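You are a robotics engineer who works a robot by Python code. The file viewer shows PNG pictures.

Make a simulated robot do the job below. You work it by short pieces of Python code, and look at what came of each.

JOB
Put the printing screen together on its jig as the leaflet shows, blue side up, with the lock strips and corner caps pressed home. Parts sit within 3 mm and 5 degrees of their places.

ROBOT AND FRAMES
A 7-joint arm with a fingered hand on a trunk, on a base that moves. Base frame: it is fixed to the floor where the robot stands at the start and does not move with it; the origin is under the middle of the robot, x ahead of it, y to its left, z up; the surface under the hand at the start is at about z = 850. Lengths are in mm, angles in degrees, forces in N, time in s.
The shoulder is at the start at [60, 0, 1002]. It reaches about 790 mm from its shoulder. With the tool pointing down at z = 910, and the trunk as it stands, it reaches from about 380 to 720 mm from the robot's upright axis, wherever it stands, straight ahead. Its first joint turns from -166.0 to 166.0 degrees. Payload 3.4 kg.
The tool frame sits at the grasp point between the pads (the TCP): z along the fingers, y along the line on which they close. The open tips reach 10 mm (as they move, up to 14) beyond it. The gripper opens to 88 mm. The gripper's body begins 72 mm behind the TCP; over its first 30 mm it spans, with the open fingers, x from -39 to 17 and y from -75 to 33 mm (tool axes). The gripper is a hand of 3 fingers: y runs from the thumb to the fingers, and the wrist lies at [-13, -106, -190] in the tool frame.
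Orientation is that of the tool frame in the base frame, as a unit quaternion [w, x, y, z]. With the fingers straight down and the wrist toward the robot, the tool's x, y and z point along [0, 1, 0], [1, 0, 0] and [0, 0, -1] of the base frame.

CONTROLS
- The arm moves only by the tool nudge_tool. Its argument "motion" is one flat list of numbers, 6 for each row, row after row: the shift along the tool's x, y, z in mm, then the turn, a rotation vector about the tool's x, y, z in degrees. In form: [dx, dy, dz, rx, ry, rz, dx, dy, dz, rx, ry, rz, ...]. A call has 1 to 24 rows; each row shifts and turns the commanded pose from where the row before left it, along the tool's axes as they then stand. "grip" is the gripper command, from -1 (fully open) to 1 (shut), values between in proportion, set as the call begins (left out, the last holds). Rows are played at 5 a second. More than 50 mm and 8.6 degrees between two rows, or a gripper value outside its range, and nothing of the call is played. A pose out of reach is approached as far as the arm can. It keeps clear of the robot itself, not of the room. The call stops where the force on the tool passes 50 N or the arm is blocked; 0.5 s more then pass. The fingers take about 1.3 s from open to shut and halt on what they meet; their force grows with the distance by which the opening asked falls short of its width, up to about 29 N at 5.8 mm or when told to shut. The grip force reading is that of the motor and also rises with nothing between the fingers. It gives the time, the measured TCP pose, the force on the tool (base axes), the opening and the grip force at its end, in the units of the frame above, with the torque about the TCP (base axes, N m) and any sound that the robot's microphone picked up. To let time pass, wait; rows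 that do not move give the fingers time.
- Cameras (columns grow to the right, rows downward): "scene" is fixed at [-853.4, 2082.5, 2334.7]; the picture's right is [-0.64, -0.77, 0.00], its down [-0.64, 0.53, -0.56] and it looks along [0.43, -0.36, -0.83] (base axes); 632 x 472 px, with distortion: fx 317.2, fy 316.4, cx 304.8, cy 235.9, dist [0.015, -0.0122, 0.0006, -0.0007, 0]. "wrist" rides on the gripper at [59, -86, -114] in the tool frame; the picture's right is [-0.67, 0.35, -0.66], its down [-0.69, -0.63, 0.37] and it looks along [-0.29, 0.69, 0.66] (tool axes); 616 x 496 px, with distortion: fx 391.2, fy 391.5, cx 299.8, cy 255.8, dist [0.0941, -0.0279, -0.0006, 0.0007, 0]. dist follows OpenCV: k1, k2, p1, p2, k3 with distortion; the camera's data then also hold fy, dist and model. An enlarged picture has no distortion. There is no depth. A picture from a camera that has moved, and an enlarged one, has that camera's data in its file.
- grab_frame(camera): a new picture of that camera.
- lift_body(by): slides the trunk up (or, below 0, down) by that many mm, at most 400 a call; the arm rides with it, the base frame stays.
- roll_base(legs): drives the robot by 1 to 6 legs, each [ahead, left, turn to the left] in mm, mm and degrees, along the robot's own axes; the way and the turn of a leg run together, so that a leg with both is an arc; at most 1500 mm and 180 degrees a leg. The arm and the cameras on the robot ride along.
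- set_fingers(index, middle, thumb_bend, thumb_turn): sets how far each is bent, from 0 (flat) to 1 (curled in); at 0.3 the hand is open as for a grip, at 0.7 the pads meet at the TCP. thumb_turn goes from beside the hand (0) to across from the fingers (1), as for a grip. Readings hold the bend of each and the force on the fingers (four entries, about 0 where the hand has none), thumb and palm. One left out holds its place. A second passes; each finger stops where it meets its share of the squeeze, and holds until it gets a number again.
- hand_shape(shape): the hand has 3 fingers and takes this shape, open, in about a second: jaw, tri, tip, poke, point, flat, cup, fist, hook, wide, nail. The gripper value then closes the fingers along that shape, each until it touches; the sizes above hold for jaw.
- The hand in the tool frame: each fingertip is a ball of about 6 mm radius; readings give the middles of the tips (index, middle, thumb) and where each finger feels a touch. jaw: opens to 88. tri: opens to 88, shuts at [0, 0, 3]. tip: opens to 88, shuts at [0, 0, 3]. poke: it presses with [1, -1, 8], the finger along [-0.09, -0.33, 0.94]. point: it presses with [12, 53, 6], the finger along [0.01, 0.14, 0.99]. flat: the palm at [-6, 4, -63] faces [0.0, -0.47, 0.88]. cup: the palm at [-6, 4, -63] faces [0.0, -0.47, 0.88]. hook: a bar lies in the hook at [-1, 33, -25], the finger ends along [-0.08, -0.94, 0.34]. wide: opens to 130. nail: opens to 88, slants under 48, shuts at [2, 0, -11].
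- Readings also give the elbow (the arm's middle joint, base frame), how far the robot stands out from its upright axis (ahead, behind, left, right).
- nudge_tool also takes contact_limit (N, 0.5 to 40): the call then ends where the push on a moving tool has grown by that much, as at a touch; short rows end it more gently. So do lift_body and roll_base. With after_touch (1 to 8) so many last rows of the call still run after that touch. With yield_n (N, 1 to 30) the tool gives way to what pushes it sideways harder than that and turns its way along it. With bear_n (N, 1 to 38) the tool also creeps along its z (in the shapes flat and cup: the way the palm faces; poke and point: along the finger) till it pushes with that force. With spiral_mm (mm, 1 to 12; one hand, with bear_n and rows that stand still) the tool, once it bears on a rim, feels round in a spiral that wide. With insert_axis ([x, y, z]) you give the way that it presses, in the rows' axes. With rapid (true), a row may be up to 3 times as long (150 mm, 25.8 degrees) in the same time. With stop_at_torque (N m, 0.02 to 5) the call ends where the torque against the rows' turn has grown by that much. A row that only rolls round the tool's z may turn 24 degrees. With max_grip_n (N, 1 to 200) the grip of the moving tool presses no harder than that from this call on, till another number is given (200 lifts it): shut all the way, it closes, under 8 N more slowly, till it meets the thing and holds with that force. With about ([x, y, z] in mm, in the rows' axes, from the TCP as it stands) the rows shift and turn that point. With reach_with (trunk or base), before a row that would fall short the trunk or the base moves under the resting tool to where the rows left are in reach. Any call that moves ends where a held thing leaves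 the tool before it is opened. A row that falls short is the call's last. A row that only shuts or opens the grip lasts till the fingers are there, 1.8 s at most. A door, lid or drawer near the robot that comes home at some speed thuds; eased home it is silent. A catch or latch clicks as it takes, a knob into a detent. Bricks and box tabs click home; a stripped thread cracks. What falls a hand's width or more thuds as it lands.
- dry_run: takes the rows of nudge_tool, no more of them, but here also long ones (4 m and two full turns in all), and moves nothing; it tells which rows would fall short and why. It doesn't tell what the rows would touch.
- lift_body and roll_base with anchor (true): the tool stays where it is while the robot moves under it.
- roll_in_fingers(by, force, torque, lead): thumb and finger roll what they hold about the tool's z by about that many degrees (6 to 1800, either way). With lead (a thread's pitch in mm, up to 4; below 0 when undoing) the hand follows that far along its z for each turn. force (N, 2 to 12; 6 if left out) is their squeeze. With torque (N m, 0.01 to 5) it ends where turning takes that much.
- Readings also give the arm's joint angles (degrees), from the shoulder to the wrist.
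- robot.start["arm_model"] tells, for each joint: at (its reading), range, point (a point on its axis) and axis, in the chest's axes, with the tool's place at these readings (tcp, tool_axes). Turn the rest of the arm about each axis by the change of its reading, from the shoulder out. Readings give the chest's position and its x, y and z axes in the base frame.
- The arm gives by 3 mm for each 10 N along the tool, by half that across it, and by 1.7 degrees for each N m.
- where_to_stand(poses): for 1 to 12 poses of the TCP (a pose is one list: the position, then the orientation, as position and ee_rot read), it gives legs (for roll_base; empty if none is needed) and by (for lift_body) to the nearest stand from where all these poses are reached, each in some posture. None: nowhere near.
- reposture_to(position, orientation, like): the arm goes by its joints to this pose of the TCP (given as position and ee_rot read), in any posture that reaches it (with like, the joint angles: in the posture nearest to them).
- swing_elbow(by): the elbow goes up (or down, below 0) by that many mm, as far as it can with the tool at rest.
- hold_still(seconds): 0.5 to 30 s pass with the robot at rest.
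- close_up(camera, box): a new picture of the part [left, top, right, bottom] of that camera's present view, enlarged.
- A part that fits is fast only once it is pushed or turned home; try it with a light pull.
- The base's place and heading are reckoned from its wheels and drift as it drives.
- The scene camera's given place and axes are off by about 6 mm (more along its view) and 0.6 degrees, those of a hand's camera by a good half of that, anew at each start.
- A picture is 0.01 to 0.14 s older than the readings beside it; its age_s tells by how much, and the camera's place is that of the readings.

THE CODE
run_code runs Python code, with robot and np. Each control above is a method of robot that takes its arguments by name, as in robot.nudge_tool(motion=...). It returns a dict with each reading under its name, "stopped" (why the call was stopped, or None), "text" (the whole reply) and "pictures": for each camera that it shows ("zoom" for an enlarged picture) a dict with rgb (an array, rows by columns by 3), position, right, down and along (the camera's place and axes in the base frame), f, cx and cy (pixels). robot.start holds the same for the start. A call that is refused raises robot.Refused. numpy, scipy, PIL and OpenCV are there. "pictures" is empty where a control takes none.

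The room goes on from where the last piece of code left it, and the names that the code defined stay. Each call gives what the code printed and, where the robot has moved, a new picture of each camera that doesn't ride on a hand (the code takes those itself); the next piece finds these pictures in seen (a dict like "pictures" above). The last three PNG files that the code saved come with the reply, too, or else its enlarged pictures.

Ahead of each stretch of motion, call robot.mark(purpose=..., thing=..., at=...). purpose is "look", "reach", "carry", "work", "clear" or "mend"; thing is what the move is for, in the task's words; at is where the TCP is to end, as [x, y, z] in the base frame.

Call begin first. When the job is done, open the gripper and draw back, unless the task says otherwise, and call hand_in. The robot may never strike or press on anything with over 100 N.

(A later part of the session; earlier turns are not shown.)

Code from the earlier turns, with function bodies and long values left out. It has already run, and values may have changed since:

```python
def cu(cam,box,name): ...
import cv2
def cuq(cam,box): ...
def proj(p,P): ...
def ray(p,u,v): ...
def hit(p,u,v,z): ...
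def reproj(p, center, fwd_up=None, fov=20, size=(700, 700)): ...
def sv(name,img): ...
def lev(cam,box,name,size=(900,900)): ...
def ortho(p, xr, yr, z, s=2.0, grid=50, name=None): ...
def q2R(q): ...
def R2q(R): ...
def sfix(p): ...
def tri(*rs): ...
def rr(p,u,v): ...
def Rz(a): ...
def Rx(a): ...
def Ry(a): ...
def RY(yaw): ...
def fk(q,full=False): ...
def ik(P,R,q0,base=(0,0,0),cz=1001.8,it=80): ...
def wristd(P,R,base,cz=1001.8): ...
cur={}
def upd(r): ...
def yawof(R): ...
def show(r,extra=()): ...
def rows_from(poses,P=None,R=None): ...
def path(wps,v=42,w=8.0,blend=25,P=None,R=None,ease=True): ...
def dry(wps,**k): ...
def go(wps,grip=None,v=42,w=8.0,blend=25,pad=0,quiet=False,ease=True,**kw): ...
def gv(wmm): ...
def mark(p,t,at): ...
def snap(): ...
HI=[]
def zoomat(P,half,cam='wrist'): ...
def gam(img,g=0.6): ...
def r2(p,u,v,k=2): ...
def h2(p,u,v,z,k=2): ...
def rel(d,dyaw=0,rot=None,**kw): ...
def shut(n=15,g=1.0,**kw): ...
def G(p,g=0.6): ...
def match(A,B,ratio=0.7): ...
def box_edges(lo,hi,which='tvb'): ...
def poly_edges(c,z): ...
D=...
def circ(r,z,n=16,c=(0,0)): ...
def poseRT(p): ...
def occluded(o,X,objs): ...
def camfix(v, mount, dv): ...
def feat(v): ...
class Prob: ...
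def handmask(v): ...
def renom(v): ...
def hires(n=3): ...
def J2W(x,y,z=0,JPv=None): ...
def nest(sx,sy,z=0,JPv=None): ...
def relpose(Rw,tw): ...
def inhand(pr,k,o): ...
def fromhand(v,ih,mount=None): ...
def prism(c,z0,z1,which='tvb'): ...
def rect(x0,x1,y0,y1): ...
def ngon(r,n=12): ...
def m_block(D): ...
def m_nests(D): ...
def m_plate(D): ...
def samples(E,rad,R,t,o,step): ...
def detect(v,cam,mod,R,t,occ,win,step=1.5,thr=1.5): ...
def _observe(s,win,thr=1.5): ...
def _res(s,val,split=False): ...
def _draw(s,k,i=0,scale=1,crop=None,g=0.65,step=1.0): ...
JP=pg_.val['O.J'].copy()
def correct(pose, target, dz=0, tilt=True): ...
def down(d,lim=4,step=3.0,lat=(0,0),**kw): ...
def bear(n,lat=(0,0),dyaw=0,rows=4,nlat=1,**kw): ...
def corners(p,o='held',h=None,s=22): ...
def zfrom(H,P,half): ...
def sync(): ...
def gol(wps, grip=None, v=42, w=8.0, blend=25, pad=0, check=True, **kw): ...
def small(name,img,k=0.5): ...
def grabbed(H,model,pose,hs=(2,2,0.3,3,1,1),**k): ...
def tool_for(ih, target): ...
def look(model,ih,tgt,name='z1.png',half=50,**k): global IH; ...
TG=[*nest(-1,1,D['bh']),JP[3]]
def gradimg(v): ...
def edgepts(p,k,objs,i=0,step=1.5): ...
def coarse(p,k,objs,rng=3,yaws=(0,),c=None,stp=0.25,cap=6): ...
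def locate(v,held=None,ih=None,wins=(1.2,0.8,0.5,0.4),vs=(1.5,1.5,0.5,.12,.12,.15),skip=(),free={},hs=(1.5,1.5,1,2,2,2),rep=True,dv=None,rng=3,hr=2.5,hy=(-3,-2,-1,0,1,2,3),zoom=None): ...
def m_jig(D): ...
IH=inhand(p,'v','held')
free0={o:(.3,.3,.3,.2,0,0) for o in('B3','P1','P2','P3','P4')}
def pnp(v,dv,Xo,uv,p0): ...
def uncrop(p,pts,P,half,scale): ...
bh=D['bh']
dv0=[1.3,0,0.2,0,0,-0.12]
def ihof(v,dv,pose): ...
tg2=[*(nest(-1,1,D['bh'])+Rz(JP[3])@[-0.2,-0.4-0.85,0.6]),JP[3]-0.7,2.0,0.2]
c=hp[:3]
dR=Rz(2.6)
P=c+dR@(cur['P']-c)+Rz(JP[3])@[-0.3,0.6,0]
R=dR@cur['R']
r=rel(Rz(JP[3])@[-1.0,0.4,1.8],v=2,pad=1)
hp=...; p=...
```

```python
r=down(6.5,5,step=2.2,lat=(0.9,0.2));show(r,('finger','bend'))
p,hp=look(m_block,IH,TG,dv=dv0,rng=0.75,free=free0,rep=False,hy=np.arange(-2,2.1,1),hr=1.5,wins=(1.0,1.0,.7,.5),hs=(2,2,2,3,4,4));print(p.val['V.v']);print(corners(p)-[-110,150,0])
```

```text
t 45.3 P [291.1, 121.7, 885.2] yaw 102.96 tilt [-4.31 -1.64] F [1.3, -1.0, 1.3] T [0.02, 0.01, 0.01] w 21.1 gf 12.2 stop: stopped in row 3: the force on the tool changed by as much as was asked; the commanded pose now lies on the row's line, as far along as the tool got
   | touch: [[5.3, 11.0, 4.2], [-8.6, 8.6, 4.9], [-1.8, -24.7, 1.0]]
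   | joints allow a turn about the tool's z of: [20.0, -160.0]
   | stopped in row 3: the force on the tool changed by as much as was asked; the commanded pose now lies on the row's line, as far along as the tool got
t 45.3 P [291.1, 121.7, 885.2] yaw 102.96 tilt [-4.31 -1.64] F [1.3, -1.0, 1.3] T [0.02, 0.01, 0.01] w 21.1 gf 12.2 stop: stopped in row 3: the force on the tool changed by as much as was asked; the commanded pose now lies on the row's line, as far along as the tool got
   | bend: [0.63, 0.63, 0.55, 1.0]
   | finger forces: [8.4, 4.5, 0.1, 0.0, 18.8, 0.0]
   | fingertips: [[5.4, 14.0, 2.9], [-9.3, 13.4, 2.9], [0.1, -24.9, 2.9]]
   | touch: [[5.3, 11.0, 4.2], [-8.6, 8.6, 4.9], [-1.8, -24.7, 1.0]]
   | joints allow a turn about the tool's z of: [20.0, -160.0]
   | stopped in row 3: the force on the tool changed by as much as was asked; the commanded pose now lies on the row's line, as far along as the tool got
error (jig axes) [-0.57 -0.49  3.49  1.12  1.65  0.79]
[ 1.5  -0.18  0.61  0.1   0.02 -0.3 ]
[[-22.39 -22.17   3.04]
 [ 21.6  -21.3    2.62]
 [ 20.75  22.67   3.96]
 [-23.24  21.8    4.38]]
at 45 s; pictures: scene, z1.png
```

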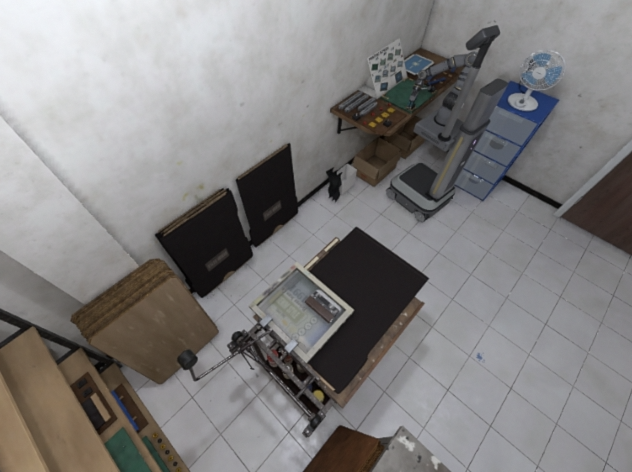

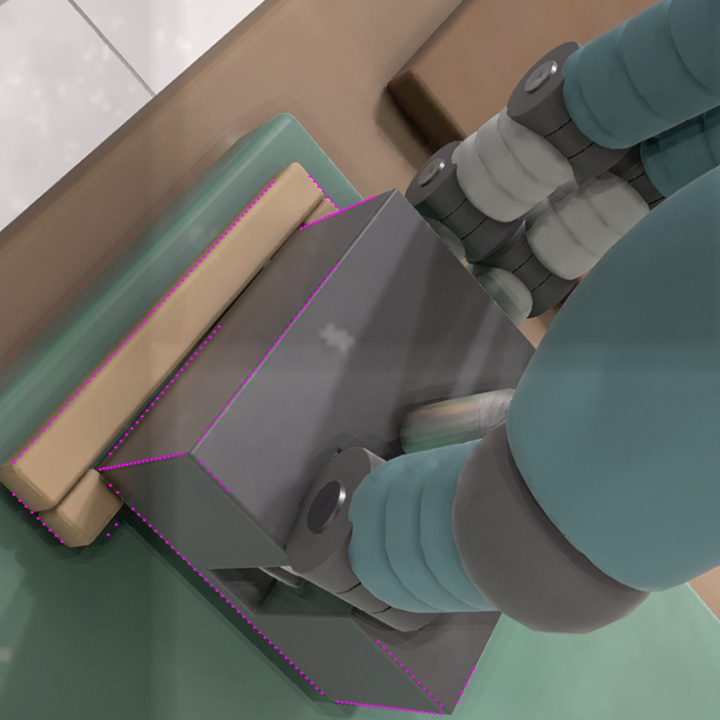

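```python
r=bear(5,lat=(1.5,-0.9),dyaw=-1.2,rows=5,nlat=2);show(r,('finger','bend'))
p,hp=look(m_block,IH,TG,dv=dv0,rng=0.75,free=free0,rep=False,hy=np.arange(-2,2.1,1),hr=1.5,wins=(1.0,1.0,.7,.5),hs=(2,2,2,3,4,4));print(p.val['V.v']);print(corners(p)-[-110,150,0])
```

```text
t 46.8 P [291.1, 121.2, 885.2] yaw 101.69 tilt [-4.1  -1.57] F [0.0, 1.4, 3.8] T [0.06, 0.03, -0.01] w 20.6 gf 11.7 stop: None
   | mean force: [0.11, 1.83, 4.65]
   | touch: [[6.1, 10.8, 5.3], [-8.2, 9.5, 5.7], [-1.0, -24.2, 1.7]]
   | joints allow a turn about the tool's z of: [20.0, -160.0]
t 46.8 P [291.1, 121.2, 885.2] yaw 101.69 tilt [-4.1  -1.57] F [0.0, 1.4, 3.8] T [0.06, 0.03, -0.01] w 20.6 gf 11.7 stop: None
   | mean force: [0.11, 1.83, 4.65]
   | bend: [0.63, 0.63, 0.55, 1.0]
   | finger forces: [11.1, 6.4, 0.0, 0.1, 17.6, 0.0]
   | fingertips: [[4.8, 14.6, 4.0], [-9.3, 13.4, 2.9], [-1.1, -24.4, 2.0]]
   | touch: [[6.1, 10.8, 5.3], [-8.2, 9.5, 5.7], [-1.0, -24.2, 1.7]]
   | joints allow a turn about the tool's z of: [20.0, -160.0]
error (jig axes) [-0.76 -0.66  3.33  0.73  1.72  0.86]
[ 1.26 -0.48  0.6   0.08  0.02 -0.16]
[[-22.76 -22.16   2.88]
 [ 21.23 -21.59   2.41]
 [ 20.68  22.38   3.8 ]
 [-23.31  21.82   4.28]]
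at 47 s; pictures: scene, z1.png
```

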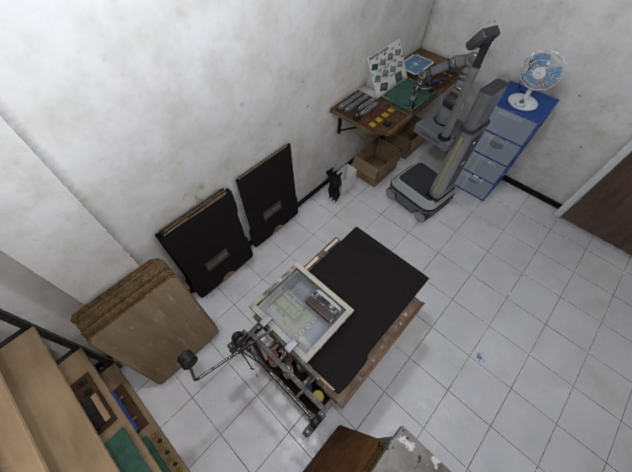

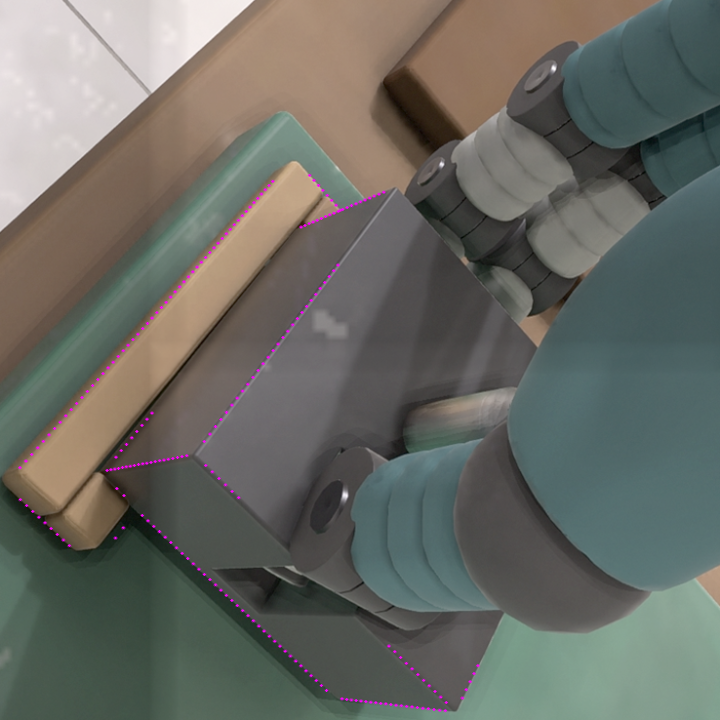

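```python
r=rel(Rz(JP[3])@[0.3,-1.5,0.3],v=2,pad=1);show(r,('finger','bend'))
r=upd(robot.set_fingers(thumb_bend=0.51));show(r,('finger','bend'))
p,hp=look(m_block,IH,TG,dv=dv0,rng=0.75,free=free0,rep=False,hy=np.arange(-3,3.1,1),hr=3,wins=(2,1.5,1.0,.7,.5),hs=(2,2,2,3,4,4));print(p.val['V.v']);print(corners(p)-[-110,150,0])
```

```text
t 47.5 P [292.0, 119.7, 886.9] yaw 101.81 tilt [-4.1  -1.58] F [0.4, 2.7, 4.2] T [0.08, 0.05, -0.01] w 20.8 gf 12.1 stop: None
   | touch: [[5.8, 12.1, 5.9], [-8.2, 11.3, 6.3], [-1.9, -23.3, 2.4]]
   | joints allow a turn about the tool's z of: [20.0, -160.0]
t 47.5 P [292.0, 119.7, 886.9] yaw 101.81 tilt [-4.1  -1.58] F [0.4, 2.7, 4.2] T [0.08, 0.05, -0.01] w 20.8 gf 12.1 stop: None
   | bend: [0.62, 0.62, 0.55, 1.0]
   | finger forces: [11.9, 6.5, 0.1, 0.0, 18.7, 0.0]
   | fingertips: [[4.8, 14.6, 4.0], [-9.8, 14.4, 3.6], [0.7, -25.2, 2.9]]
   | touch: [[5.8, 12.1, 5.9], [-8.2, 11.3, 6.3], [-1.9, -23.3, 2.4]]
   | joints allow a turn about the tool's z of: [20.0, -160.0]
t 48.4 P [292.7, 121.3, 886.5] yaw 101.58 tilt [-4.12 -1.45] F [0.0, 5.2, 3.6] T [0.07, 0.0, -0.07] w 27.9 gf 18.7 stop: None
   | mean force: [-0.19, 5.38, 3.86]
   | bend: [0.63, 0.63, 0.48, 1.0]
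   | finger forces: [2.6, 1.3, 0.0, 0.0, 33.4, 0.1]
   | fingertips: [[5.0, 13.7, 3.3], [-9.5, 13.6, 3.6], [-0.2, -28.6, 2.3]]
   | touch: [[7.1, 12.3, 8.3], [-5.8, 11.6, 10.8], [0.2, -30.7, 3.4]]
error (jig axes) [ 1.04 -5.19  5.01 -3.74  9.46  3.5 ]
[-0.3  -0.29  0.12  0.07  0.   -0.2 ]
[[-23.38 -21.34   2.84]
 [ 20.48 -24.02   0.57]
 [ 23.5   19.25   7.93]
 [-20.36  21.93  10.2 ]]
at 48 s; pictures: scene, z1.png
```

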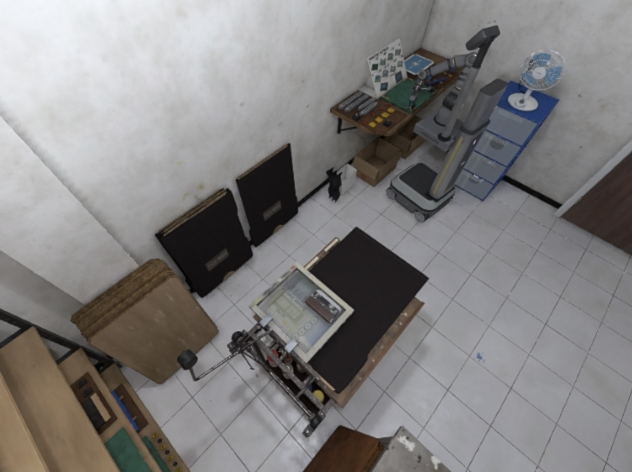

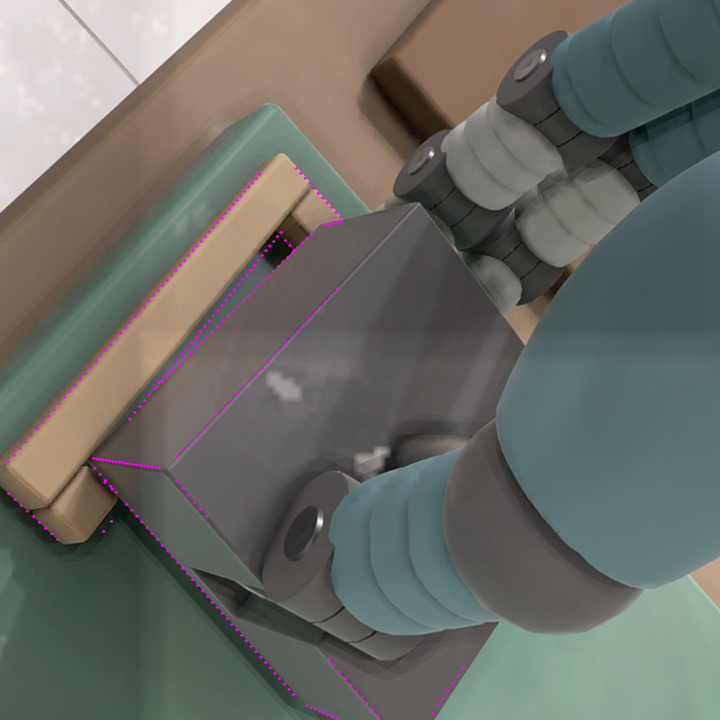

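```python
uv=uncrop(p,[(417,204),(170,471),(311,228),(90,457)],cur['P']-[0,0,8],50,0.9)
q0=pnp(HI[-1],dv0,[(-22,22,0),(-22,-22,0),(-22,22,-bh),(-22,-22,-bh)],uv,[298,104,896,3,12,3]);print(q0)
p=locate(HI[-1],m_block,ihof(HI[-1],dv0,q0),dv=dv0,rng=1.0,free=free0,hr=0,hs=(3,3,3,4,4,4),rep=False,wins=(1.5,1,.7,.5));print(p.val['V.v'],p.val['O.held']);print(corners(p)-[-110,150,0])
sv('z1.png',p.draw('v',crop=(cur['P']-[0,15,8],60),scale=1.1))
z=zoomat(cur['P']+[0,-10,20],60,'scene');sv('z2.png',cv2.resize(gam(z['rgb'],0.6),None,fx=1.2,fy=1.2,interpolation=cv2.INTER_CUBIC))
def tipsb(p):
    R,t=poseRT(p.val['O.held']);O=cur['P']+p.val['V.v'][:3]
    return (np.array(cur['r']['fingertips'])@cur['R'].T+O-t)@R
print(tipsb(p))
```

```text
pnp rms 2.1628000636332883
[301.61 106.93 895.57   4.12   8.58   4.21]
[-0.29 -0.31  0.13  0.07  0.   -0.2 ] [298.98 104.48 898.6    3.51  10.     3.27]
[[-23.54 -21.83   3.75]
 [ 20.34 -24.26   1.72]
 [ 23.1   18.96   9.49]
 [-20.78  21.39  11.52]]
[[-11.46  26.06 -21.85]
 [  2.91  27.99 -21.66]
 [ -0.79 -13.45  -9.93]]
at 48 s; pictures: z1.png, z2.png
```

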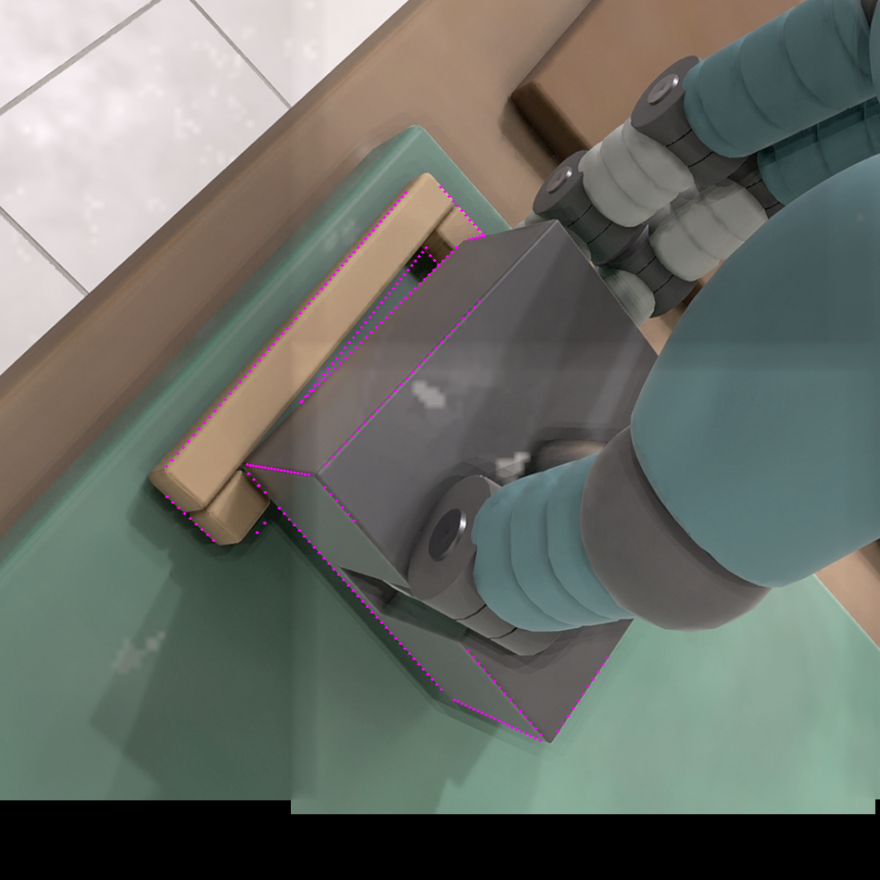

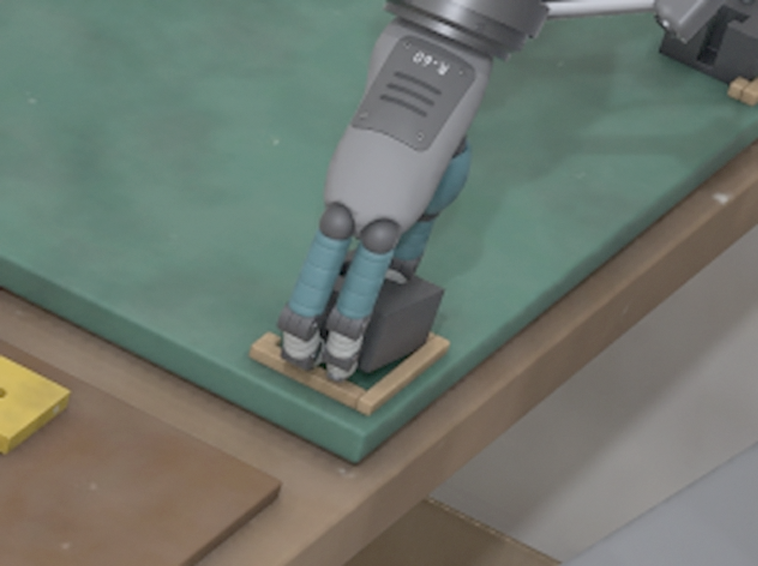

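```python
r=upd(robot.set_fingers(index=0.5,middle=0.5,thumb_bend=0.56));show(r,('finger','bend'))
def relook(ih=None,name='z1.png',**k):
    global IH
    H=hires();best=None;ih=IH if ih is None else ih
    ps=fromhand(H,ih)
    for drx in k.pop('rxs',(0,-4,-8,4)):
        # turn about the thumb tip
        c=np.array(cur['r']['fingertips'][2])@cur['R'].T+cur['P'];dR=Rz(JP[3])@Rx(drx)@Rz(-JP[3]);R,t=poseRT(ps)
        if k.get('thumb',True):t=c-R@TB
        q=relpose(dR@R,c+dR@(t-c))
        try:p=locate(H,m_block,ihof(H,np.zeros(6),q),dv=dv0,rng=1.0,free=free0,hr=2.5,hy=np.arange(-4,4.1,1),hs=(3,3,3,4,4,4),rep=False,wins=(2,1.2,.7,.5))
        except Exception as e:print(e);continue
        sc=sum((np.abs(r)<0.12).sum() for (a,b,o,d),r in zip(p.obs,p.res(p.val,True)) if o=='held')
        if best is None or sc>best[0]:best=(sc,p)
    p=best[1];IH=inhand(p,'v','held');print('inliers',best[0],'view',p.val['V.v'],'block',p.val['O.held']);print(corners(p)-[-110,150,0]);print('tips in block',tipsb(p).ravel())
    sv(name,p.draw('v',crop=(np.array(TG[:3])-[0,5,10],55),scale=0.9));return p,p.val['O.held']
TB=tipsb(p)[2]
p,hp=relook()
```

```text
t 49.9 P [291.5, 119.1, 885.1] yaw 101.58 tilt [-4.34 -1.48] F [-1.6, 2.6, 2.0] T [-0.09, 0.03, -0.02] w 40.3 gf 17.3 stop: None
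   | mean force: [-0.81, 3.76, 2.51]
   | bend: [0.5, 0.5, 0.5, 1.0]
   | finger forces: [0.0, 0.1, 0.1, 0.1, 34.6, 0.0]
   | fingertips: [[5.2, 26.7, 4.5], [-10.3, 27.4, 4.7], [-0.7, -27.6, 1.6]]
   | touch: [-, -, [-1.0, -30.6, 2.1]]
inliers 118 view [ 0.51  0.56  0.34  0.04  0.02 -0.2 ] block [299.75 103.41 898.54   3.28  12.42   4.44]
[[-23.39 -21.71   3.4 ]
 [ 20.45 -24.19   0.57]
 [ 23.49  18.64  10.2 ]
 [-20.35  21.11  13.03]]
tips in block [-14.08  36.45 -29.42   1.16  39.39 -29.17  -1.36 -13.07  -9.99]
at 50 s; pictures: scene, z1.png
```

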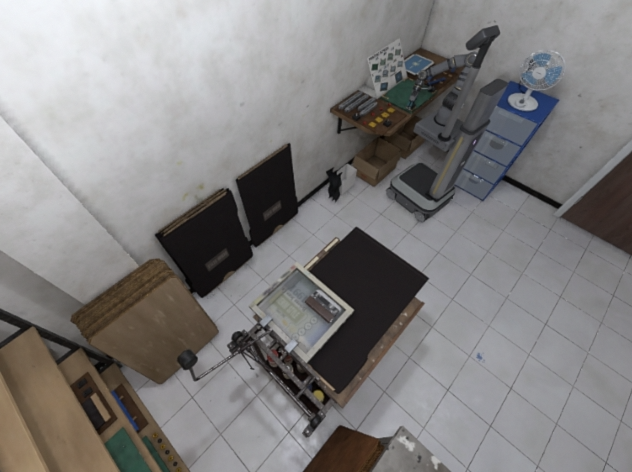

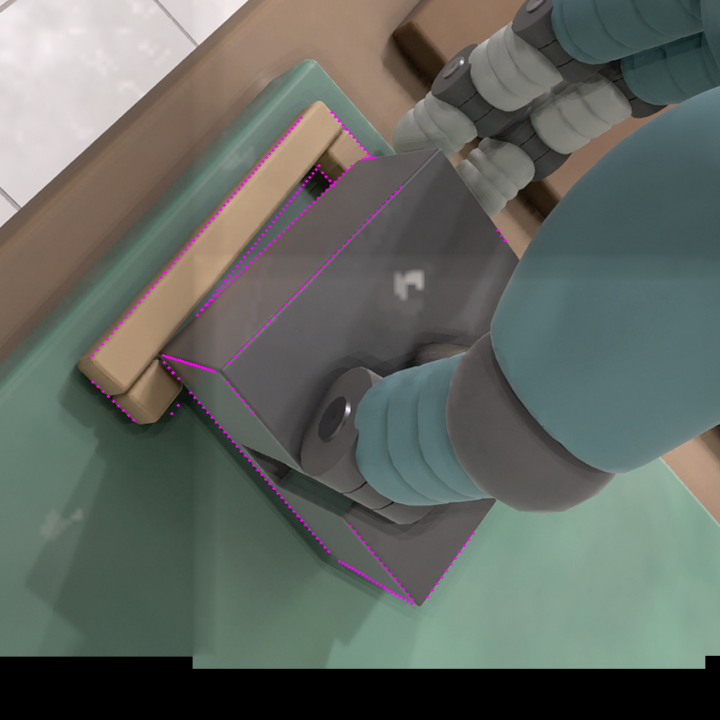

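```python
def thumbW(p=None): return np.array(cur['r']['fingertips'][2])@cur['R'].T+cur['P']
def turn_about(c,drx=0,dry=0,dyaw=0,shift=(0,0,0)):
    Rj=Rz(JP[3]);dR=Rj@Rz(dyaw)@Ry(dry)@Rx(drx)@Rj.T
    return c+dR@(cur['P']-c)+Rj@np.array(shift,float),dR@cur['R']
R_,t_=poseRT(hp);TB=tipsb(p)[2]
Rj=Rz(JP[3]);now=Rj.T@(R_@TB+t_-np.array(TG[:3]));print('thumb now',now,'flat',TB)
P,R=turn_about(thumbW(),drx=3,dry=-1,dyaw=3,shift=(-1.0,3.0,0))
r=go([(P,R)],v=1.2,w=1.5,pad=3,bear_n=7);show(r,('finger','bend'))
p,hp=relook()
```

```text
thumb now [ -1.48 -17.37  -6.34] flat [ -1.36 -13.07  -9.99]
t 51.6 P [290.5, 122.6, 884.7] yaw 104.67 tilt [-1.55 -2.28] F [-1.2, 1.0, 6.8] T [-0.24, -0.11, -0.07] w 41.6 gf 19.5 stop: None
   | mean force: [-1.12, 1.12, 6.87]
   | touch: [-, -, [-0.4, -31.6, 1.0]]
   | joints allow a turn about the tool's z of: [20.0, -160.0]
t 51.6 P [290.5, 122.6, 884.7] yaw 104.67 tilt [-1.55 -2.28] F [-1.2, 1.0, 6.8] T [-0.24, -0.11, -0.07] w 41.6 gf 19.5 stop: None
   | mean force: [-1.12, 1.12, 6.87]
   | bend: [0.5, 0.51, 0.5, 1.0]
   | finger forces: [0.0, 0.0, 0.0, 0.1, 39.2, 0.0]
   | fingertips: [[5.2, 26.7, 4.5], [-9.5, 27.7, 4.1], [0.0, -28.9, 1.7]]
   | touch: [-, -, [-0.4, -31.6, 1.0]]
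   | joints allow a turn about the tool's z of: [20.0, -160.0]
inliers 106 view [-0.28 -0.86 -0.07 -0.02  0.02 -0.27] block [298.25 104.21 896.88   4.5   12.14   2.38]
[[-23.44 -21.37   0.91]
 [ 20.52 -23.12  -0.17]
 [ 22.45  19.83   9.2 ]
 [-21.5   21.58  10.28]]
tips in block [-15.73  38.46 -27.08  -1.48  42.2  -26.69  -1.17 -12.89 -10.42]
at 52 s; pictures: scene, z1.png
```

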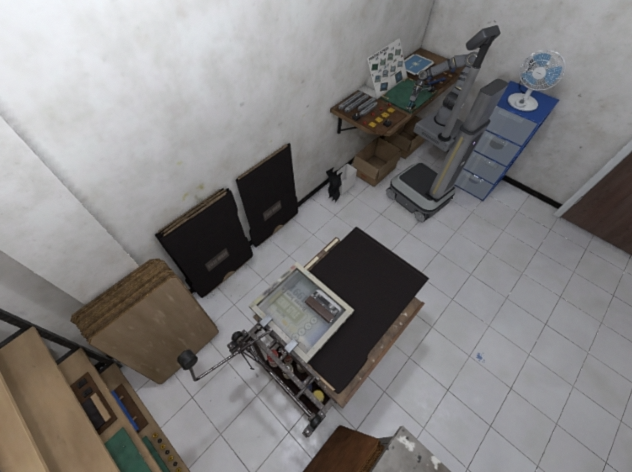

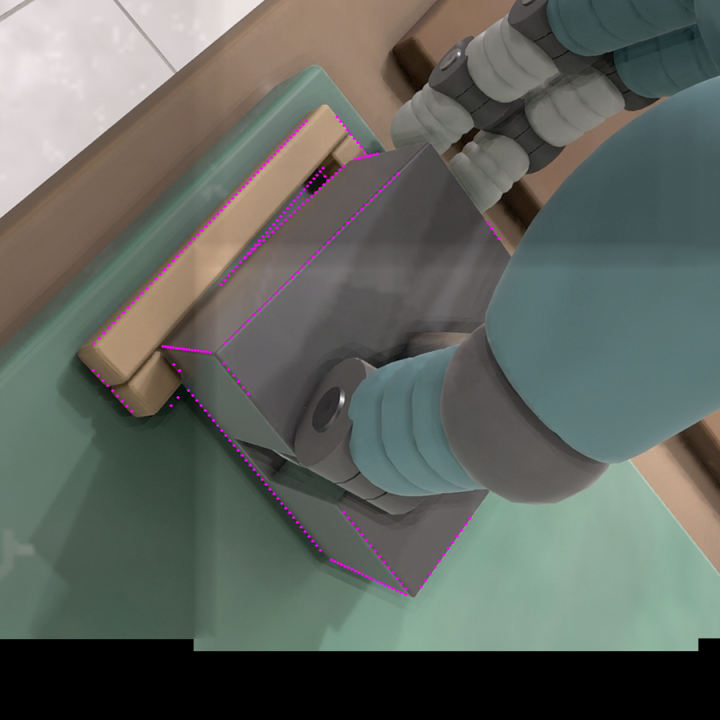

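```python
TB=tipsb(p)[2]
P,R=turn_about(thumbW(),drx=0,dry=0,dyaw=1.5,shift=(0.3,5.5,0))
r=go([(P,R)],v=1.2,w=1.5,pad=4,bear_n=10);show(r,('finger','bend'))
p,hp=relook()
```

```text
t 54.2 P [288.8, 125.9, 883.0] yaw 105.72 tilt [-1.63 -2.42] F [-1.3, 0.7, 8.1] T [-0.31, -0.2, -0.1] w 45.2 gf 20.0 stop: None
   | mean force: [-2.04, -0.2, 8.77]
   | touch: [-, -, [-0.5, -36.0, 0.2]]
   | joints allow a turn about the tool's z of: [20.0, -160.0]
t 54.2 P [288.8, 125.9, 883.0] yaw 105.72 tilt [-1.63 -2.42] F [-1.3, 0.7, 8.1] T [-0.31, -0.2, -0.1] w 45.2 gf 20.0 stop: None
   | mean force: [-2.04, -0.2, 8.77]
   | bend: [0.5, 0.51, 0.5, 0.99]
   | finger forces: [0.0, 0.0, 0.0, 0.0, 39.8, 0.0]
   | fingertips: [[5.2, 26.7, 4.5], [-9.5, 27.7, 4.1], [0.0, -32.8, 1.4]]
   | touch: [-, -, [-0.5, -36.0, 0.2]]
   | joints allow a turn about the tool's z of: [20.0, -160.0]
inliers 110 view [ 0.42  0.32  0.27  0.    0.01 -0.21] block [297.72 106.13 895.05   5.12   8.66   1.11]
[[-23.12 -21.35  -0.27]
 [ 20.86 -22.72  -0.52]
 [ 22.25  20.75   6.15]
 [-21.73  22.11   6.41]]
tips in block [-16.39  42.69 -24.34  -2.16  46.5  -23.98  -0.52 -13.17 -10.02]
at 54 s; pictures: scene, z1.png
```

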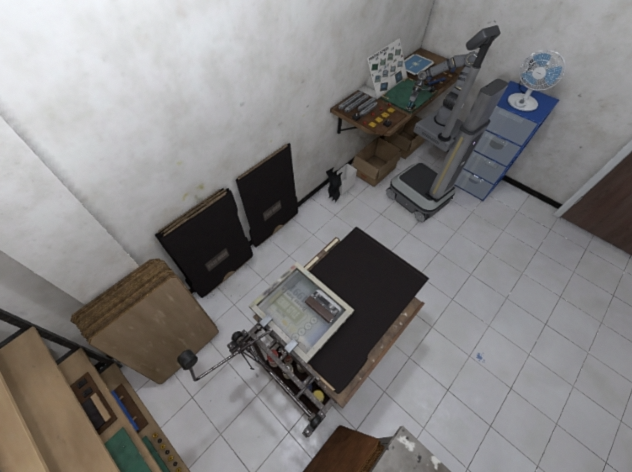

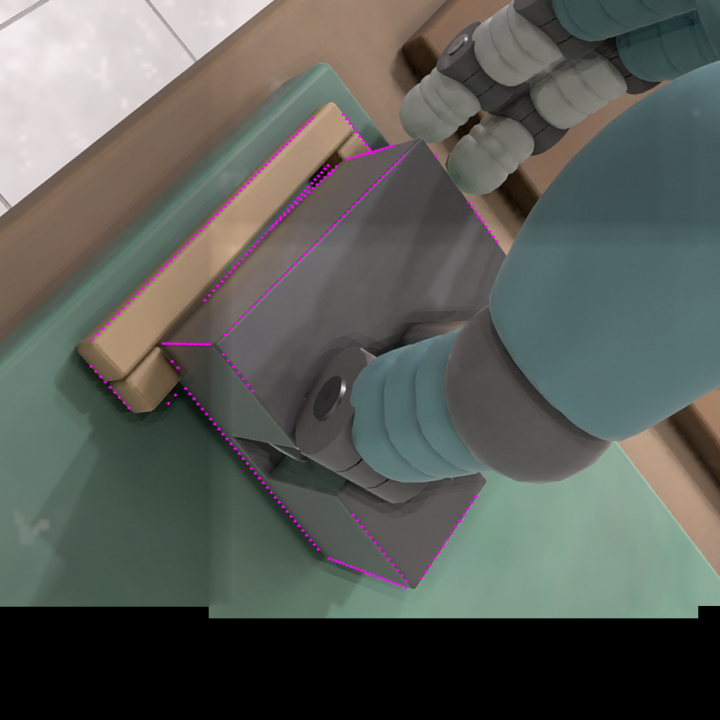

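```python
TB=tipsb(p)[2]
P,R=turn_about(thumbW(),drx=0,dry=0,dyaw=1.0,shift=(-2.5,3.5,0))
r=go([(P,R)],v=1.2,w=1.5,pad=5,bear_n=8);show(r,('finger','bend'))
p,hp=relook()
```

```text
t 56.4 P [284.7, 128.4, 881.9] yaw 107.10 tilt [-1.59 -2.55] F [1.0, 0.2, 7.2] T [-0.3, -0.08, 0.0] w 47.9 gf 18.7 stop: None
   | mean force: [0.71, -0.62, 7.24]
   | touch: [-, -, [-1.4, -37.4, 0.2]]
   | joints allow a turn about the tool's z of: [20.0, -160.0]
t 56.4 P [284.7, 128.4, 881.9] yaw 107.10 tilt [-1.59 -2.55] F [1.0, 0.2, 7.2] T [-0.3, -0.08, 0.0] w 47.9 gf 18.7 stop: None
   | mean force: [0.71, -0.62, 7.24]
   | bend: [0.5, 0.51, 0.48, 1.0]
   | finger forces: [0.0, 0.0, 0.0, 0.1, 36.8, 0.0]
   | fingertips: [[5.2, 26.7, 4.5], [-9.5, 27.7, 4.1], [-1.7, -36.8, 2.1]]
   | touch: [-, -, [-1.4, -37.4, 0.2]]
   | joints allow a turn about the tool's z of: [20.0, -160.0]
inliers 110 view [ 1.32  0.63  0.35  0.04 -0.02 -0.18] block [296.95 107.97 893.73   6.48   5.19   0.74]
[[-23.17 -21.6   -0.51]
 [ 20.83 -21.93  -0.62]
 [ 21.17  21.88   3.4 ]
 [-22.83  22.22   3.51]]
tips in block [-18.26  45.5  -21.5   -4.03  49.28 -20.94   0.08 -14.78 -10.76]
at 56 s; pictures: scene, z1.png
```

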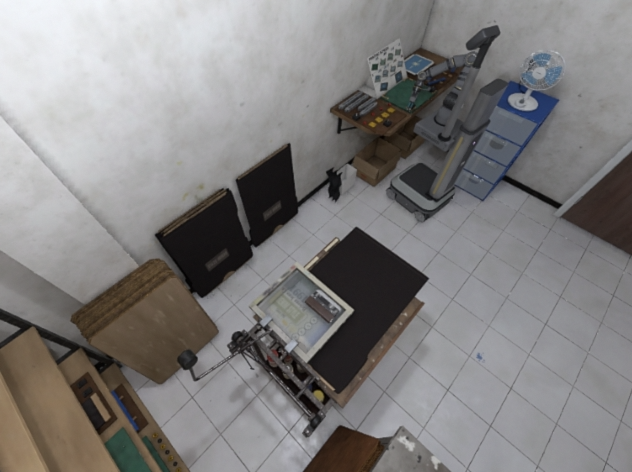

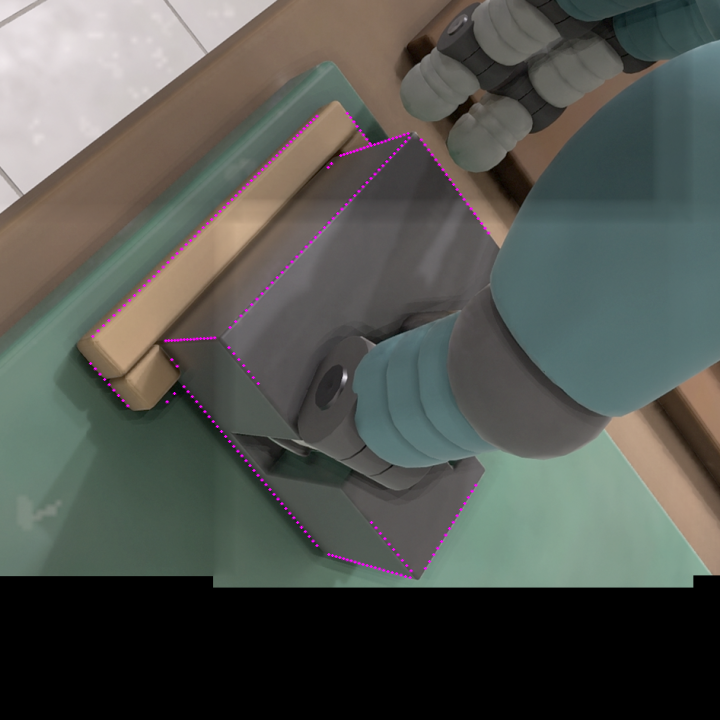

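```python
TB=tipsb(p)[2]
P,R=turn_about(thumbW(),drx=7,dry=1.5,dyaw=-1.0,shift=(0.5,3.0,0))
r=go([(P,R)],v=1.2,w=1.5,pad=5,bear_n=10);show(r,('finger','bend'))
p,hp=relook(rxs=(-4,-8,-12))
```

```text
t 59.1 P [286.8, 130.8, 887.4] yaw 106.17 tilt [ 4.77 -0.13] F [-0.8, 0.8, 10.5] T [-0.52, -0.13, 0.0] w 51.2 gf 18.7 stop: None
   | mean force: [-0.73, -0.46, 11.23]
   | touch: [-, -, [-1.0, -39.9, -1.9]]
   | joints allow a turn about the tool's z of: [20.0, -160.0]
t 59.1 P [286.8, 130.8, 887.4] yaw 106.17 tilt [ 4.77 -0.13] F [-0.8, 0.8, 10.5] T [-0.52, -0.13, 0.0] w 51.2 gf 18.7 stop: None
   | mean force: [-0.73, -0.46, 11.23]
   | bend: [0.5, 0.51, 0.44, 0.99]
   | finger forces: [0.0, 0.0, 0.0, 0.1, 37.4, 0.1]
   | fingertips: [[5.2, 26.7, 4.5], [-9.5, 27.7, 4.1], [0.4, -39.2, 1.9]]
   | touch: [-, -, [-1.0, -39.9, -1.9]]
   | joints allow a turn about the tool's z of: [20.0, -160.0]
inliers 106 view [ 0.1   0.66  0.13  0.02  0.02 -0.24] block [297.13 107.01 894.97   6.31   6.61   1.06]
[[-23.23 -21.84   0.31]
 [ 20.77 -22.29   0.06]
 [ 21.25  21.4    5.19]
 [-22.75  21.86   5.44]]
tips in block [-17.03  49.63 -15.93  -2.73  53.14 -15.4   -1.09 -14.35 -10.86]
at 59 s; pictures: scene, z1.png
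```

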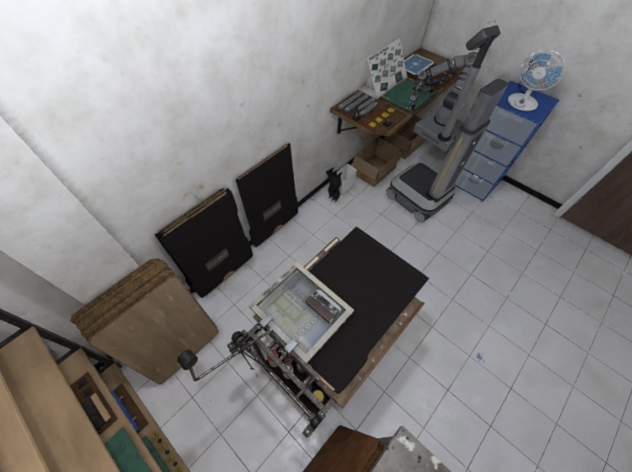

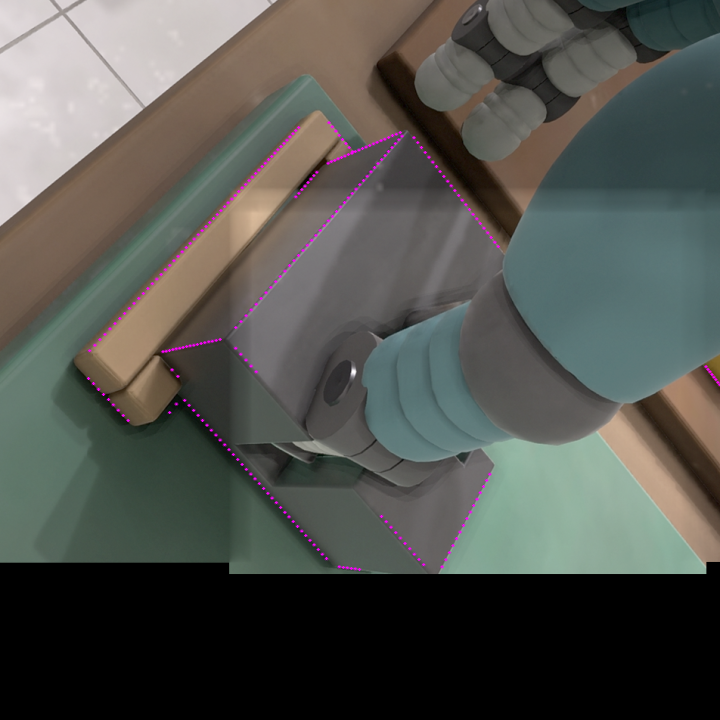

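```python
TB=tipsb(p)[2]
P,R=turn_about(thumbW(),drx=2.5,dry=0,dyaw=-1.0,shift=(0.0,2.5,0))
r=go([(P,R)],v=1.0,w=1.0,pad=5,bear_n=6,grip=gv(63),max_grip_n=200);show(r,('finger','bend'))
p,hp=relook(rxs=(-3,-7,-11))
```

```text
t 61.4 P [287.6, 132.5, 889.2] yaw 105.20 tilt [7.38 0.18] F [-0.7, -3.9, 6.7] T [-0.38, -0.11, -0.06] w 63.0 gf 0.1 stop: None
   | mean force: [0.08, -2.21, 6.59]
   | touch: [-, -, [0.6, -41.4, -2.0]]
   | joints allow a turn about the tool's z of: [20.0, -160.0]
t 61.4 P [287.6, 132.5, 889.2] yaw 105.20 tilt [7.38 0.18] F [-0.7, -3.9, 6.7] T [-0.38, -0.11, -0.06] w 63.0 gf 0.1 stop: None
   | mean force: [0.08, -2.21, 6.59]
   | bend: [0.41, 0.42, 0.42, 0.99]
   | finger forces: [0.1, 0.0, 0.1, 0.0, 33.0, 0.1]
   | fingertips: [[4.8, 37.2, 4.0], [-9.4, 36.8, 3.7], [0.2, -40.5, 1.9]]
   | touch: [-, -, [0.6, -41.4, -2.0]]
   | joints allow a turn about the tool's z of: [20.0, -160.0]
inliers 109 view [ 0.25  0.19  0.39  0.07 -0.01 -0.2 ] block [297.08 106.88 895.22   6.35   7.65   1.18]
[[-23.28 -21.49   0.22]
 [ 20.71 -21.91  -0.03]
 [ 21.16  21.69   5.89]
 [-22.84  22.11   6.14]]
tips in block [-16.63  61.67 -13.61  -2.55  63.45 -13.08  -0.24 -14.4  -10.74]
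at 61 s; pictures: scene, z1.png
```

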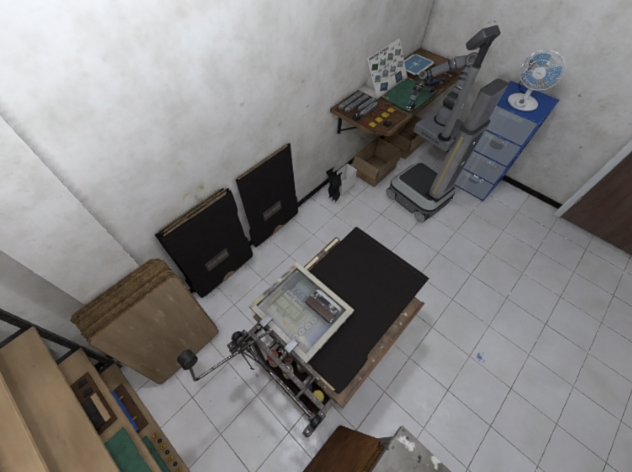

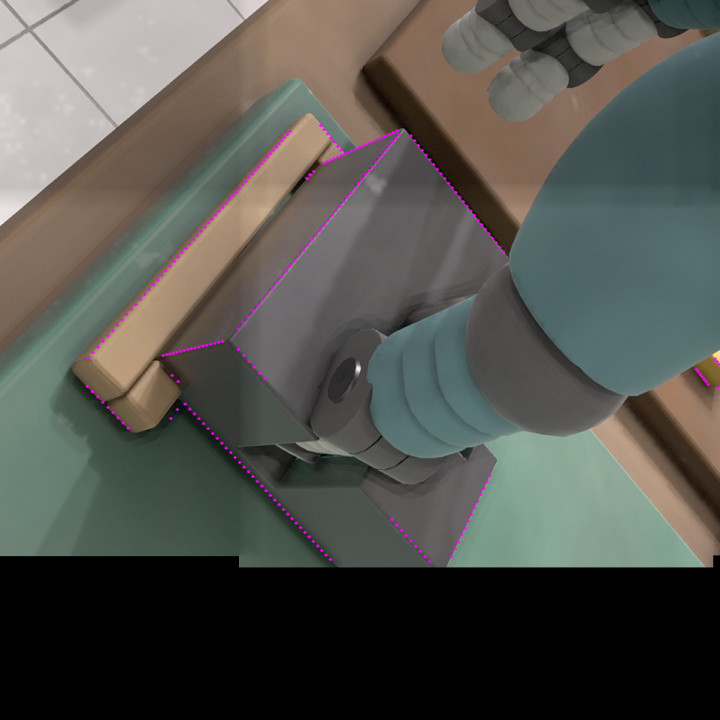

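```python
TB=tipsb(p)[2]
edge=J2W(-110,150-21.7,0)-p.val['V.v'][:3]
P,R=turn_about(edge,drx=-5.5,dry=-0.5,dyaw=0,shift=(0.0,-0.8,0))
r=go([(P,R)],v=1.0,w=1.2,pad=4,bear_n=4);show(r,('finger','bend'))
p,hp=relook(rxs=(0,3,-3))
```

```text
t 63.5 P [288.1, 132.6, 885.3] yaw 104.98 tilt [ 2.79 -1.02] F [0.9, -5.6, 2.7] T [-0.1, 0.0, -0.07] w 62.7 gf 0.2 stop: None
   | mean force: [0.83, -5.77, 2.26]
   | touch: [-, -, [0.4, -38.5, 1.1]]
   | joints allow a turn about the tool's z of: [20.0, -160.0]
t 63.5 P [288.1, 132.6, 885.3] yaw 104.98 tilt [ 2.79 -1.02] F [0.9, -5.6, 2.7] T [-0.1, 0.0, -0.07] w 62.7 gf 0.2 stop: None
   | mean force: [0.83, -5.77, 2.26]
   | bend: [0.41, 0.42, 0.42, 0.99]
   | finger forces: [0.0, 0.0, 0.0, 0.0, 23.8, 0.0]
   | fingertips: [[4.8, 37.2, 4.0], [-9.4, 36.8, 3.7], [-0.4, -38.0, 1.8]]
   | touch: [-, -, [0.4, -38.5, 1.1]]
   | joints allow a turn about the tool's z of: [20.0, -160.0]
inliers 109 view [-0.19  0.07  0.31  0.05 -0.   -0.21] block [297.03 108.22 894.41   6.5    6.3    0.87]
[[-23.05 -20.86  -0.2 ]
 [ 20.95 -21.17  -0.32]
 [ 21.28  22.55   4.55]
 [-22.72  22.87   4.67]]
tips in block [-16.39  59.93 -18.15  -2.3   61.67 -17.59  -0.23 -13.36 -10.79]
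at 64 s; pictures: scene, z1.png
```

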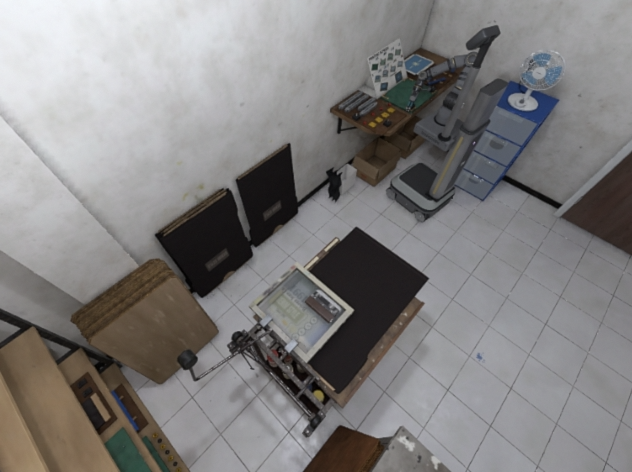

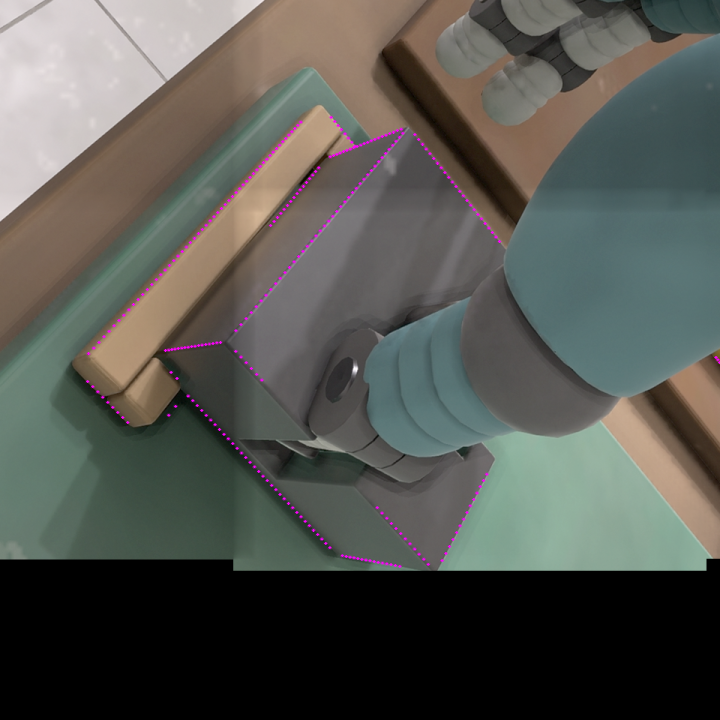

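```python
TB=tipsb(p)[2]
P,R=turn_about(thumbW(),drx=0,dry=0,dyaw=0,shift=(0.4,-2.5,0))
r=go([(P,R)],v=1.0,w=1.2,pad=5,bear_n=5);show(r,('finger','bend'))
p,hp=relook(rxs=(0,-3))
```

```text
t 65.5 P [288.6, 132.1, 884.7] yaw 104.87 tilt [ 2.58 -1.17] F [0.0, -3.5, 4.4] T [-0.25, -0.08, -0.05] w 61.9 gf 0.1 stop: None
   | mean force: [-0.05, -4.0, 4.58]
   | touch: [-, -, [-0.7, -38.8, -0.6]]
   | joints allow a turn about the tool's z of: [20.0, -160.0]
t 65.5 P [288.6, 132.1, 884.7] yaw 104.87 tilt [ 2.58 -1.17] F [0.0, -3.5, 4.4] T [-0.25, -0.08, -0.05] w 61.9 gf 0.1 stop: None
   | mean force: [-0.05, -4.0, 4.58]
   | bend: [0.41, 0.42, 0.43, 0.99]
   | finger forces: [0.0, 0.0, 0.0, 0.1, 26.8, 0.0]
   | fingertips: [[4.8, 37.2, 4.0], [-9.4, 36.8, 3.7], [-0.5, -37.0, 1.8]]
   | touch: [-, -, [-0.7, -38.8, -0.6]]
   | joints allow a turn about the tool's z of: [20.0, -160.0]
inliers 108 view [-0.16 -0.29  0.48  0.07 -0.03 -0.18] block [297.13 108.21 894.32   6.51   6.51   1.03]
[[-23.   -20.77  -0.33]
 [ 21.   -21.08  -0.54]
 [ 21.33  22.63   4.51]
 [-22.67  22.94   4.72]]
tips in block [-15.94  58.92 -18.82  -1.85  60.64 -18.21   0.01 -13.34 -10.88]
at 66 s; pictures: scene, z1.png
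```

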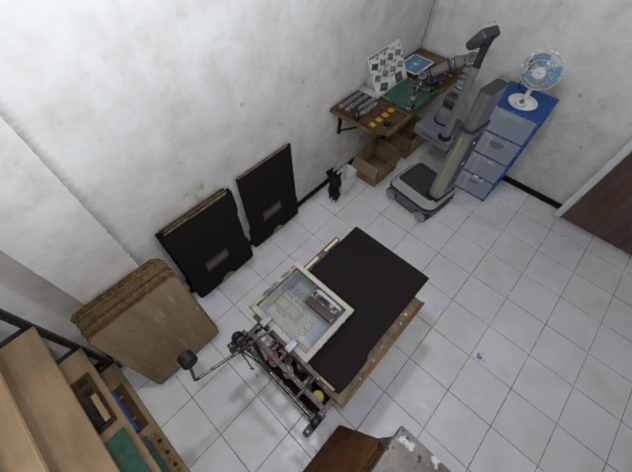

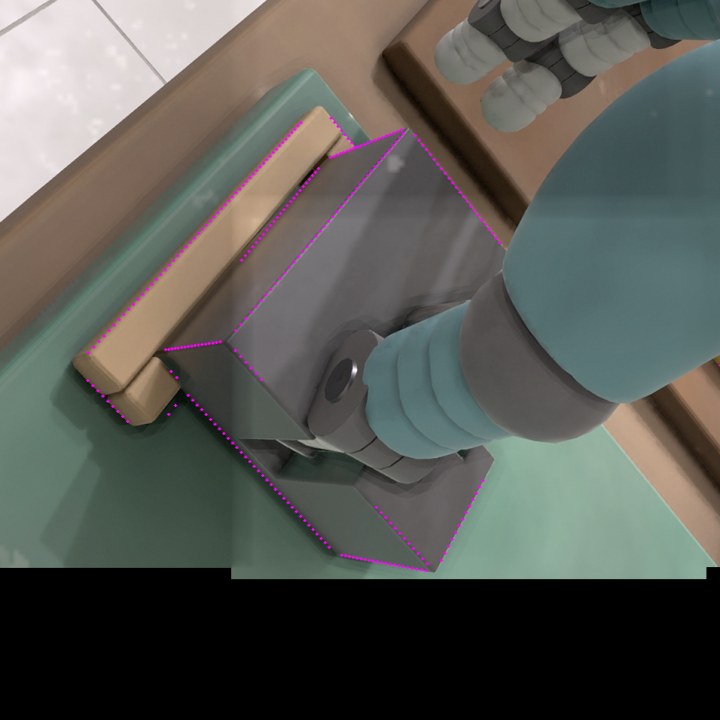

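```python
TB=tipsb(p)[2]
P,R=turn_about(thumbW(),drx=-1,dry=0,dyaw=0,shift=(0.0,-2.3,1.3))
r=go([(P,R)],v=1.5,w=1.2,pad=2);show(r,('finger','bend'))
p,hp=relook(rxs=(0,-3))
```

```text
t 67.0 P [287.0, 131.3, 885.3] yaw 104.83 tilt [ 1.51 -0.96] F [-0.1, -0.5, 3.8] T [-0.12, -0.04, -0.02] w 62.8 gf 0.1 stop: None
   | mean force: [0.2, -0.89, 3.53]
   | touch: [-, -, [-0.5, -37.0, 1.1]]
   | joints allow a turn about the tool's z of: [20.0, -160.0]
t 67.0 P [287.0, 131.3, 885.3] yaw 104.83 tilt [ 1.51 -0.96] F [-0.1, -0.5, 3.8] T [-0.12, -0.04, -0.02] w 62.8 gf 0.1 stop: None
   | mean force: [0.2, -0.89, 3.53]
   | bend: [0.41, 0.42, 0.42, 0.99]
   | finger forces: [0.1, 0.0, 0.0, 0.0, 27.7, 0.0]
   | fingertips: [[4.8, 37.2, 4.0], [-9.4, 36.8, 3.7], [-0.1, -36.1, 2.9]]
   | touch: [-, -, [-0.5, -37.0, 1.1]]
   | joints allow a turn about the tool's z of: [20.0, -160.0]
inliers 115 view [ 1.33 -0.66  0.23  0.05 -0.   -0.24] block [297.1  108.16 894.47   6.59   6.34   0.95]
[[-22.98 -20.94  -0.13]
 [ 21.02 -21.18  -0.3 ]
 [ 21.28  22.54   4.61]
 [-22.72  22.79   4.78]]
tips in block [-16.08  57.82 -18.9   -1.98  59.5  -18.41  -0.76 -13.62 -11.16]
at 67 s; pictures: scene, z1.png
```

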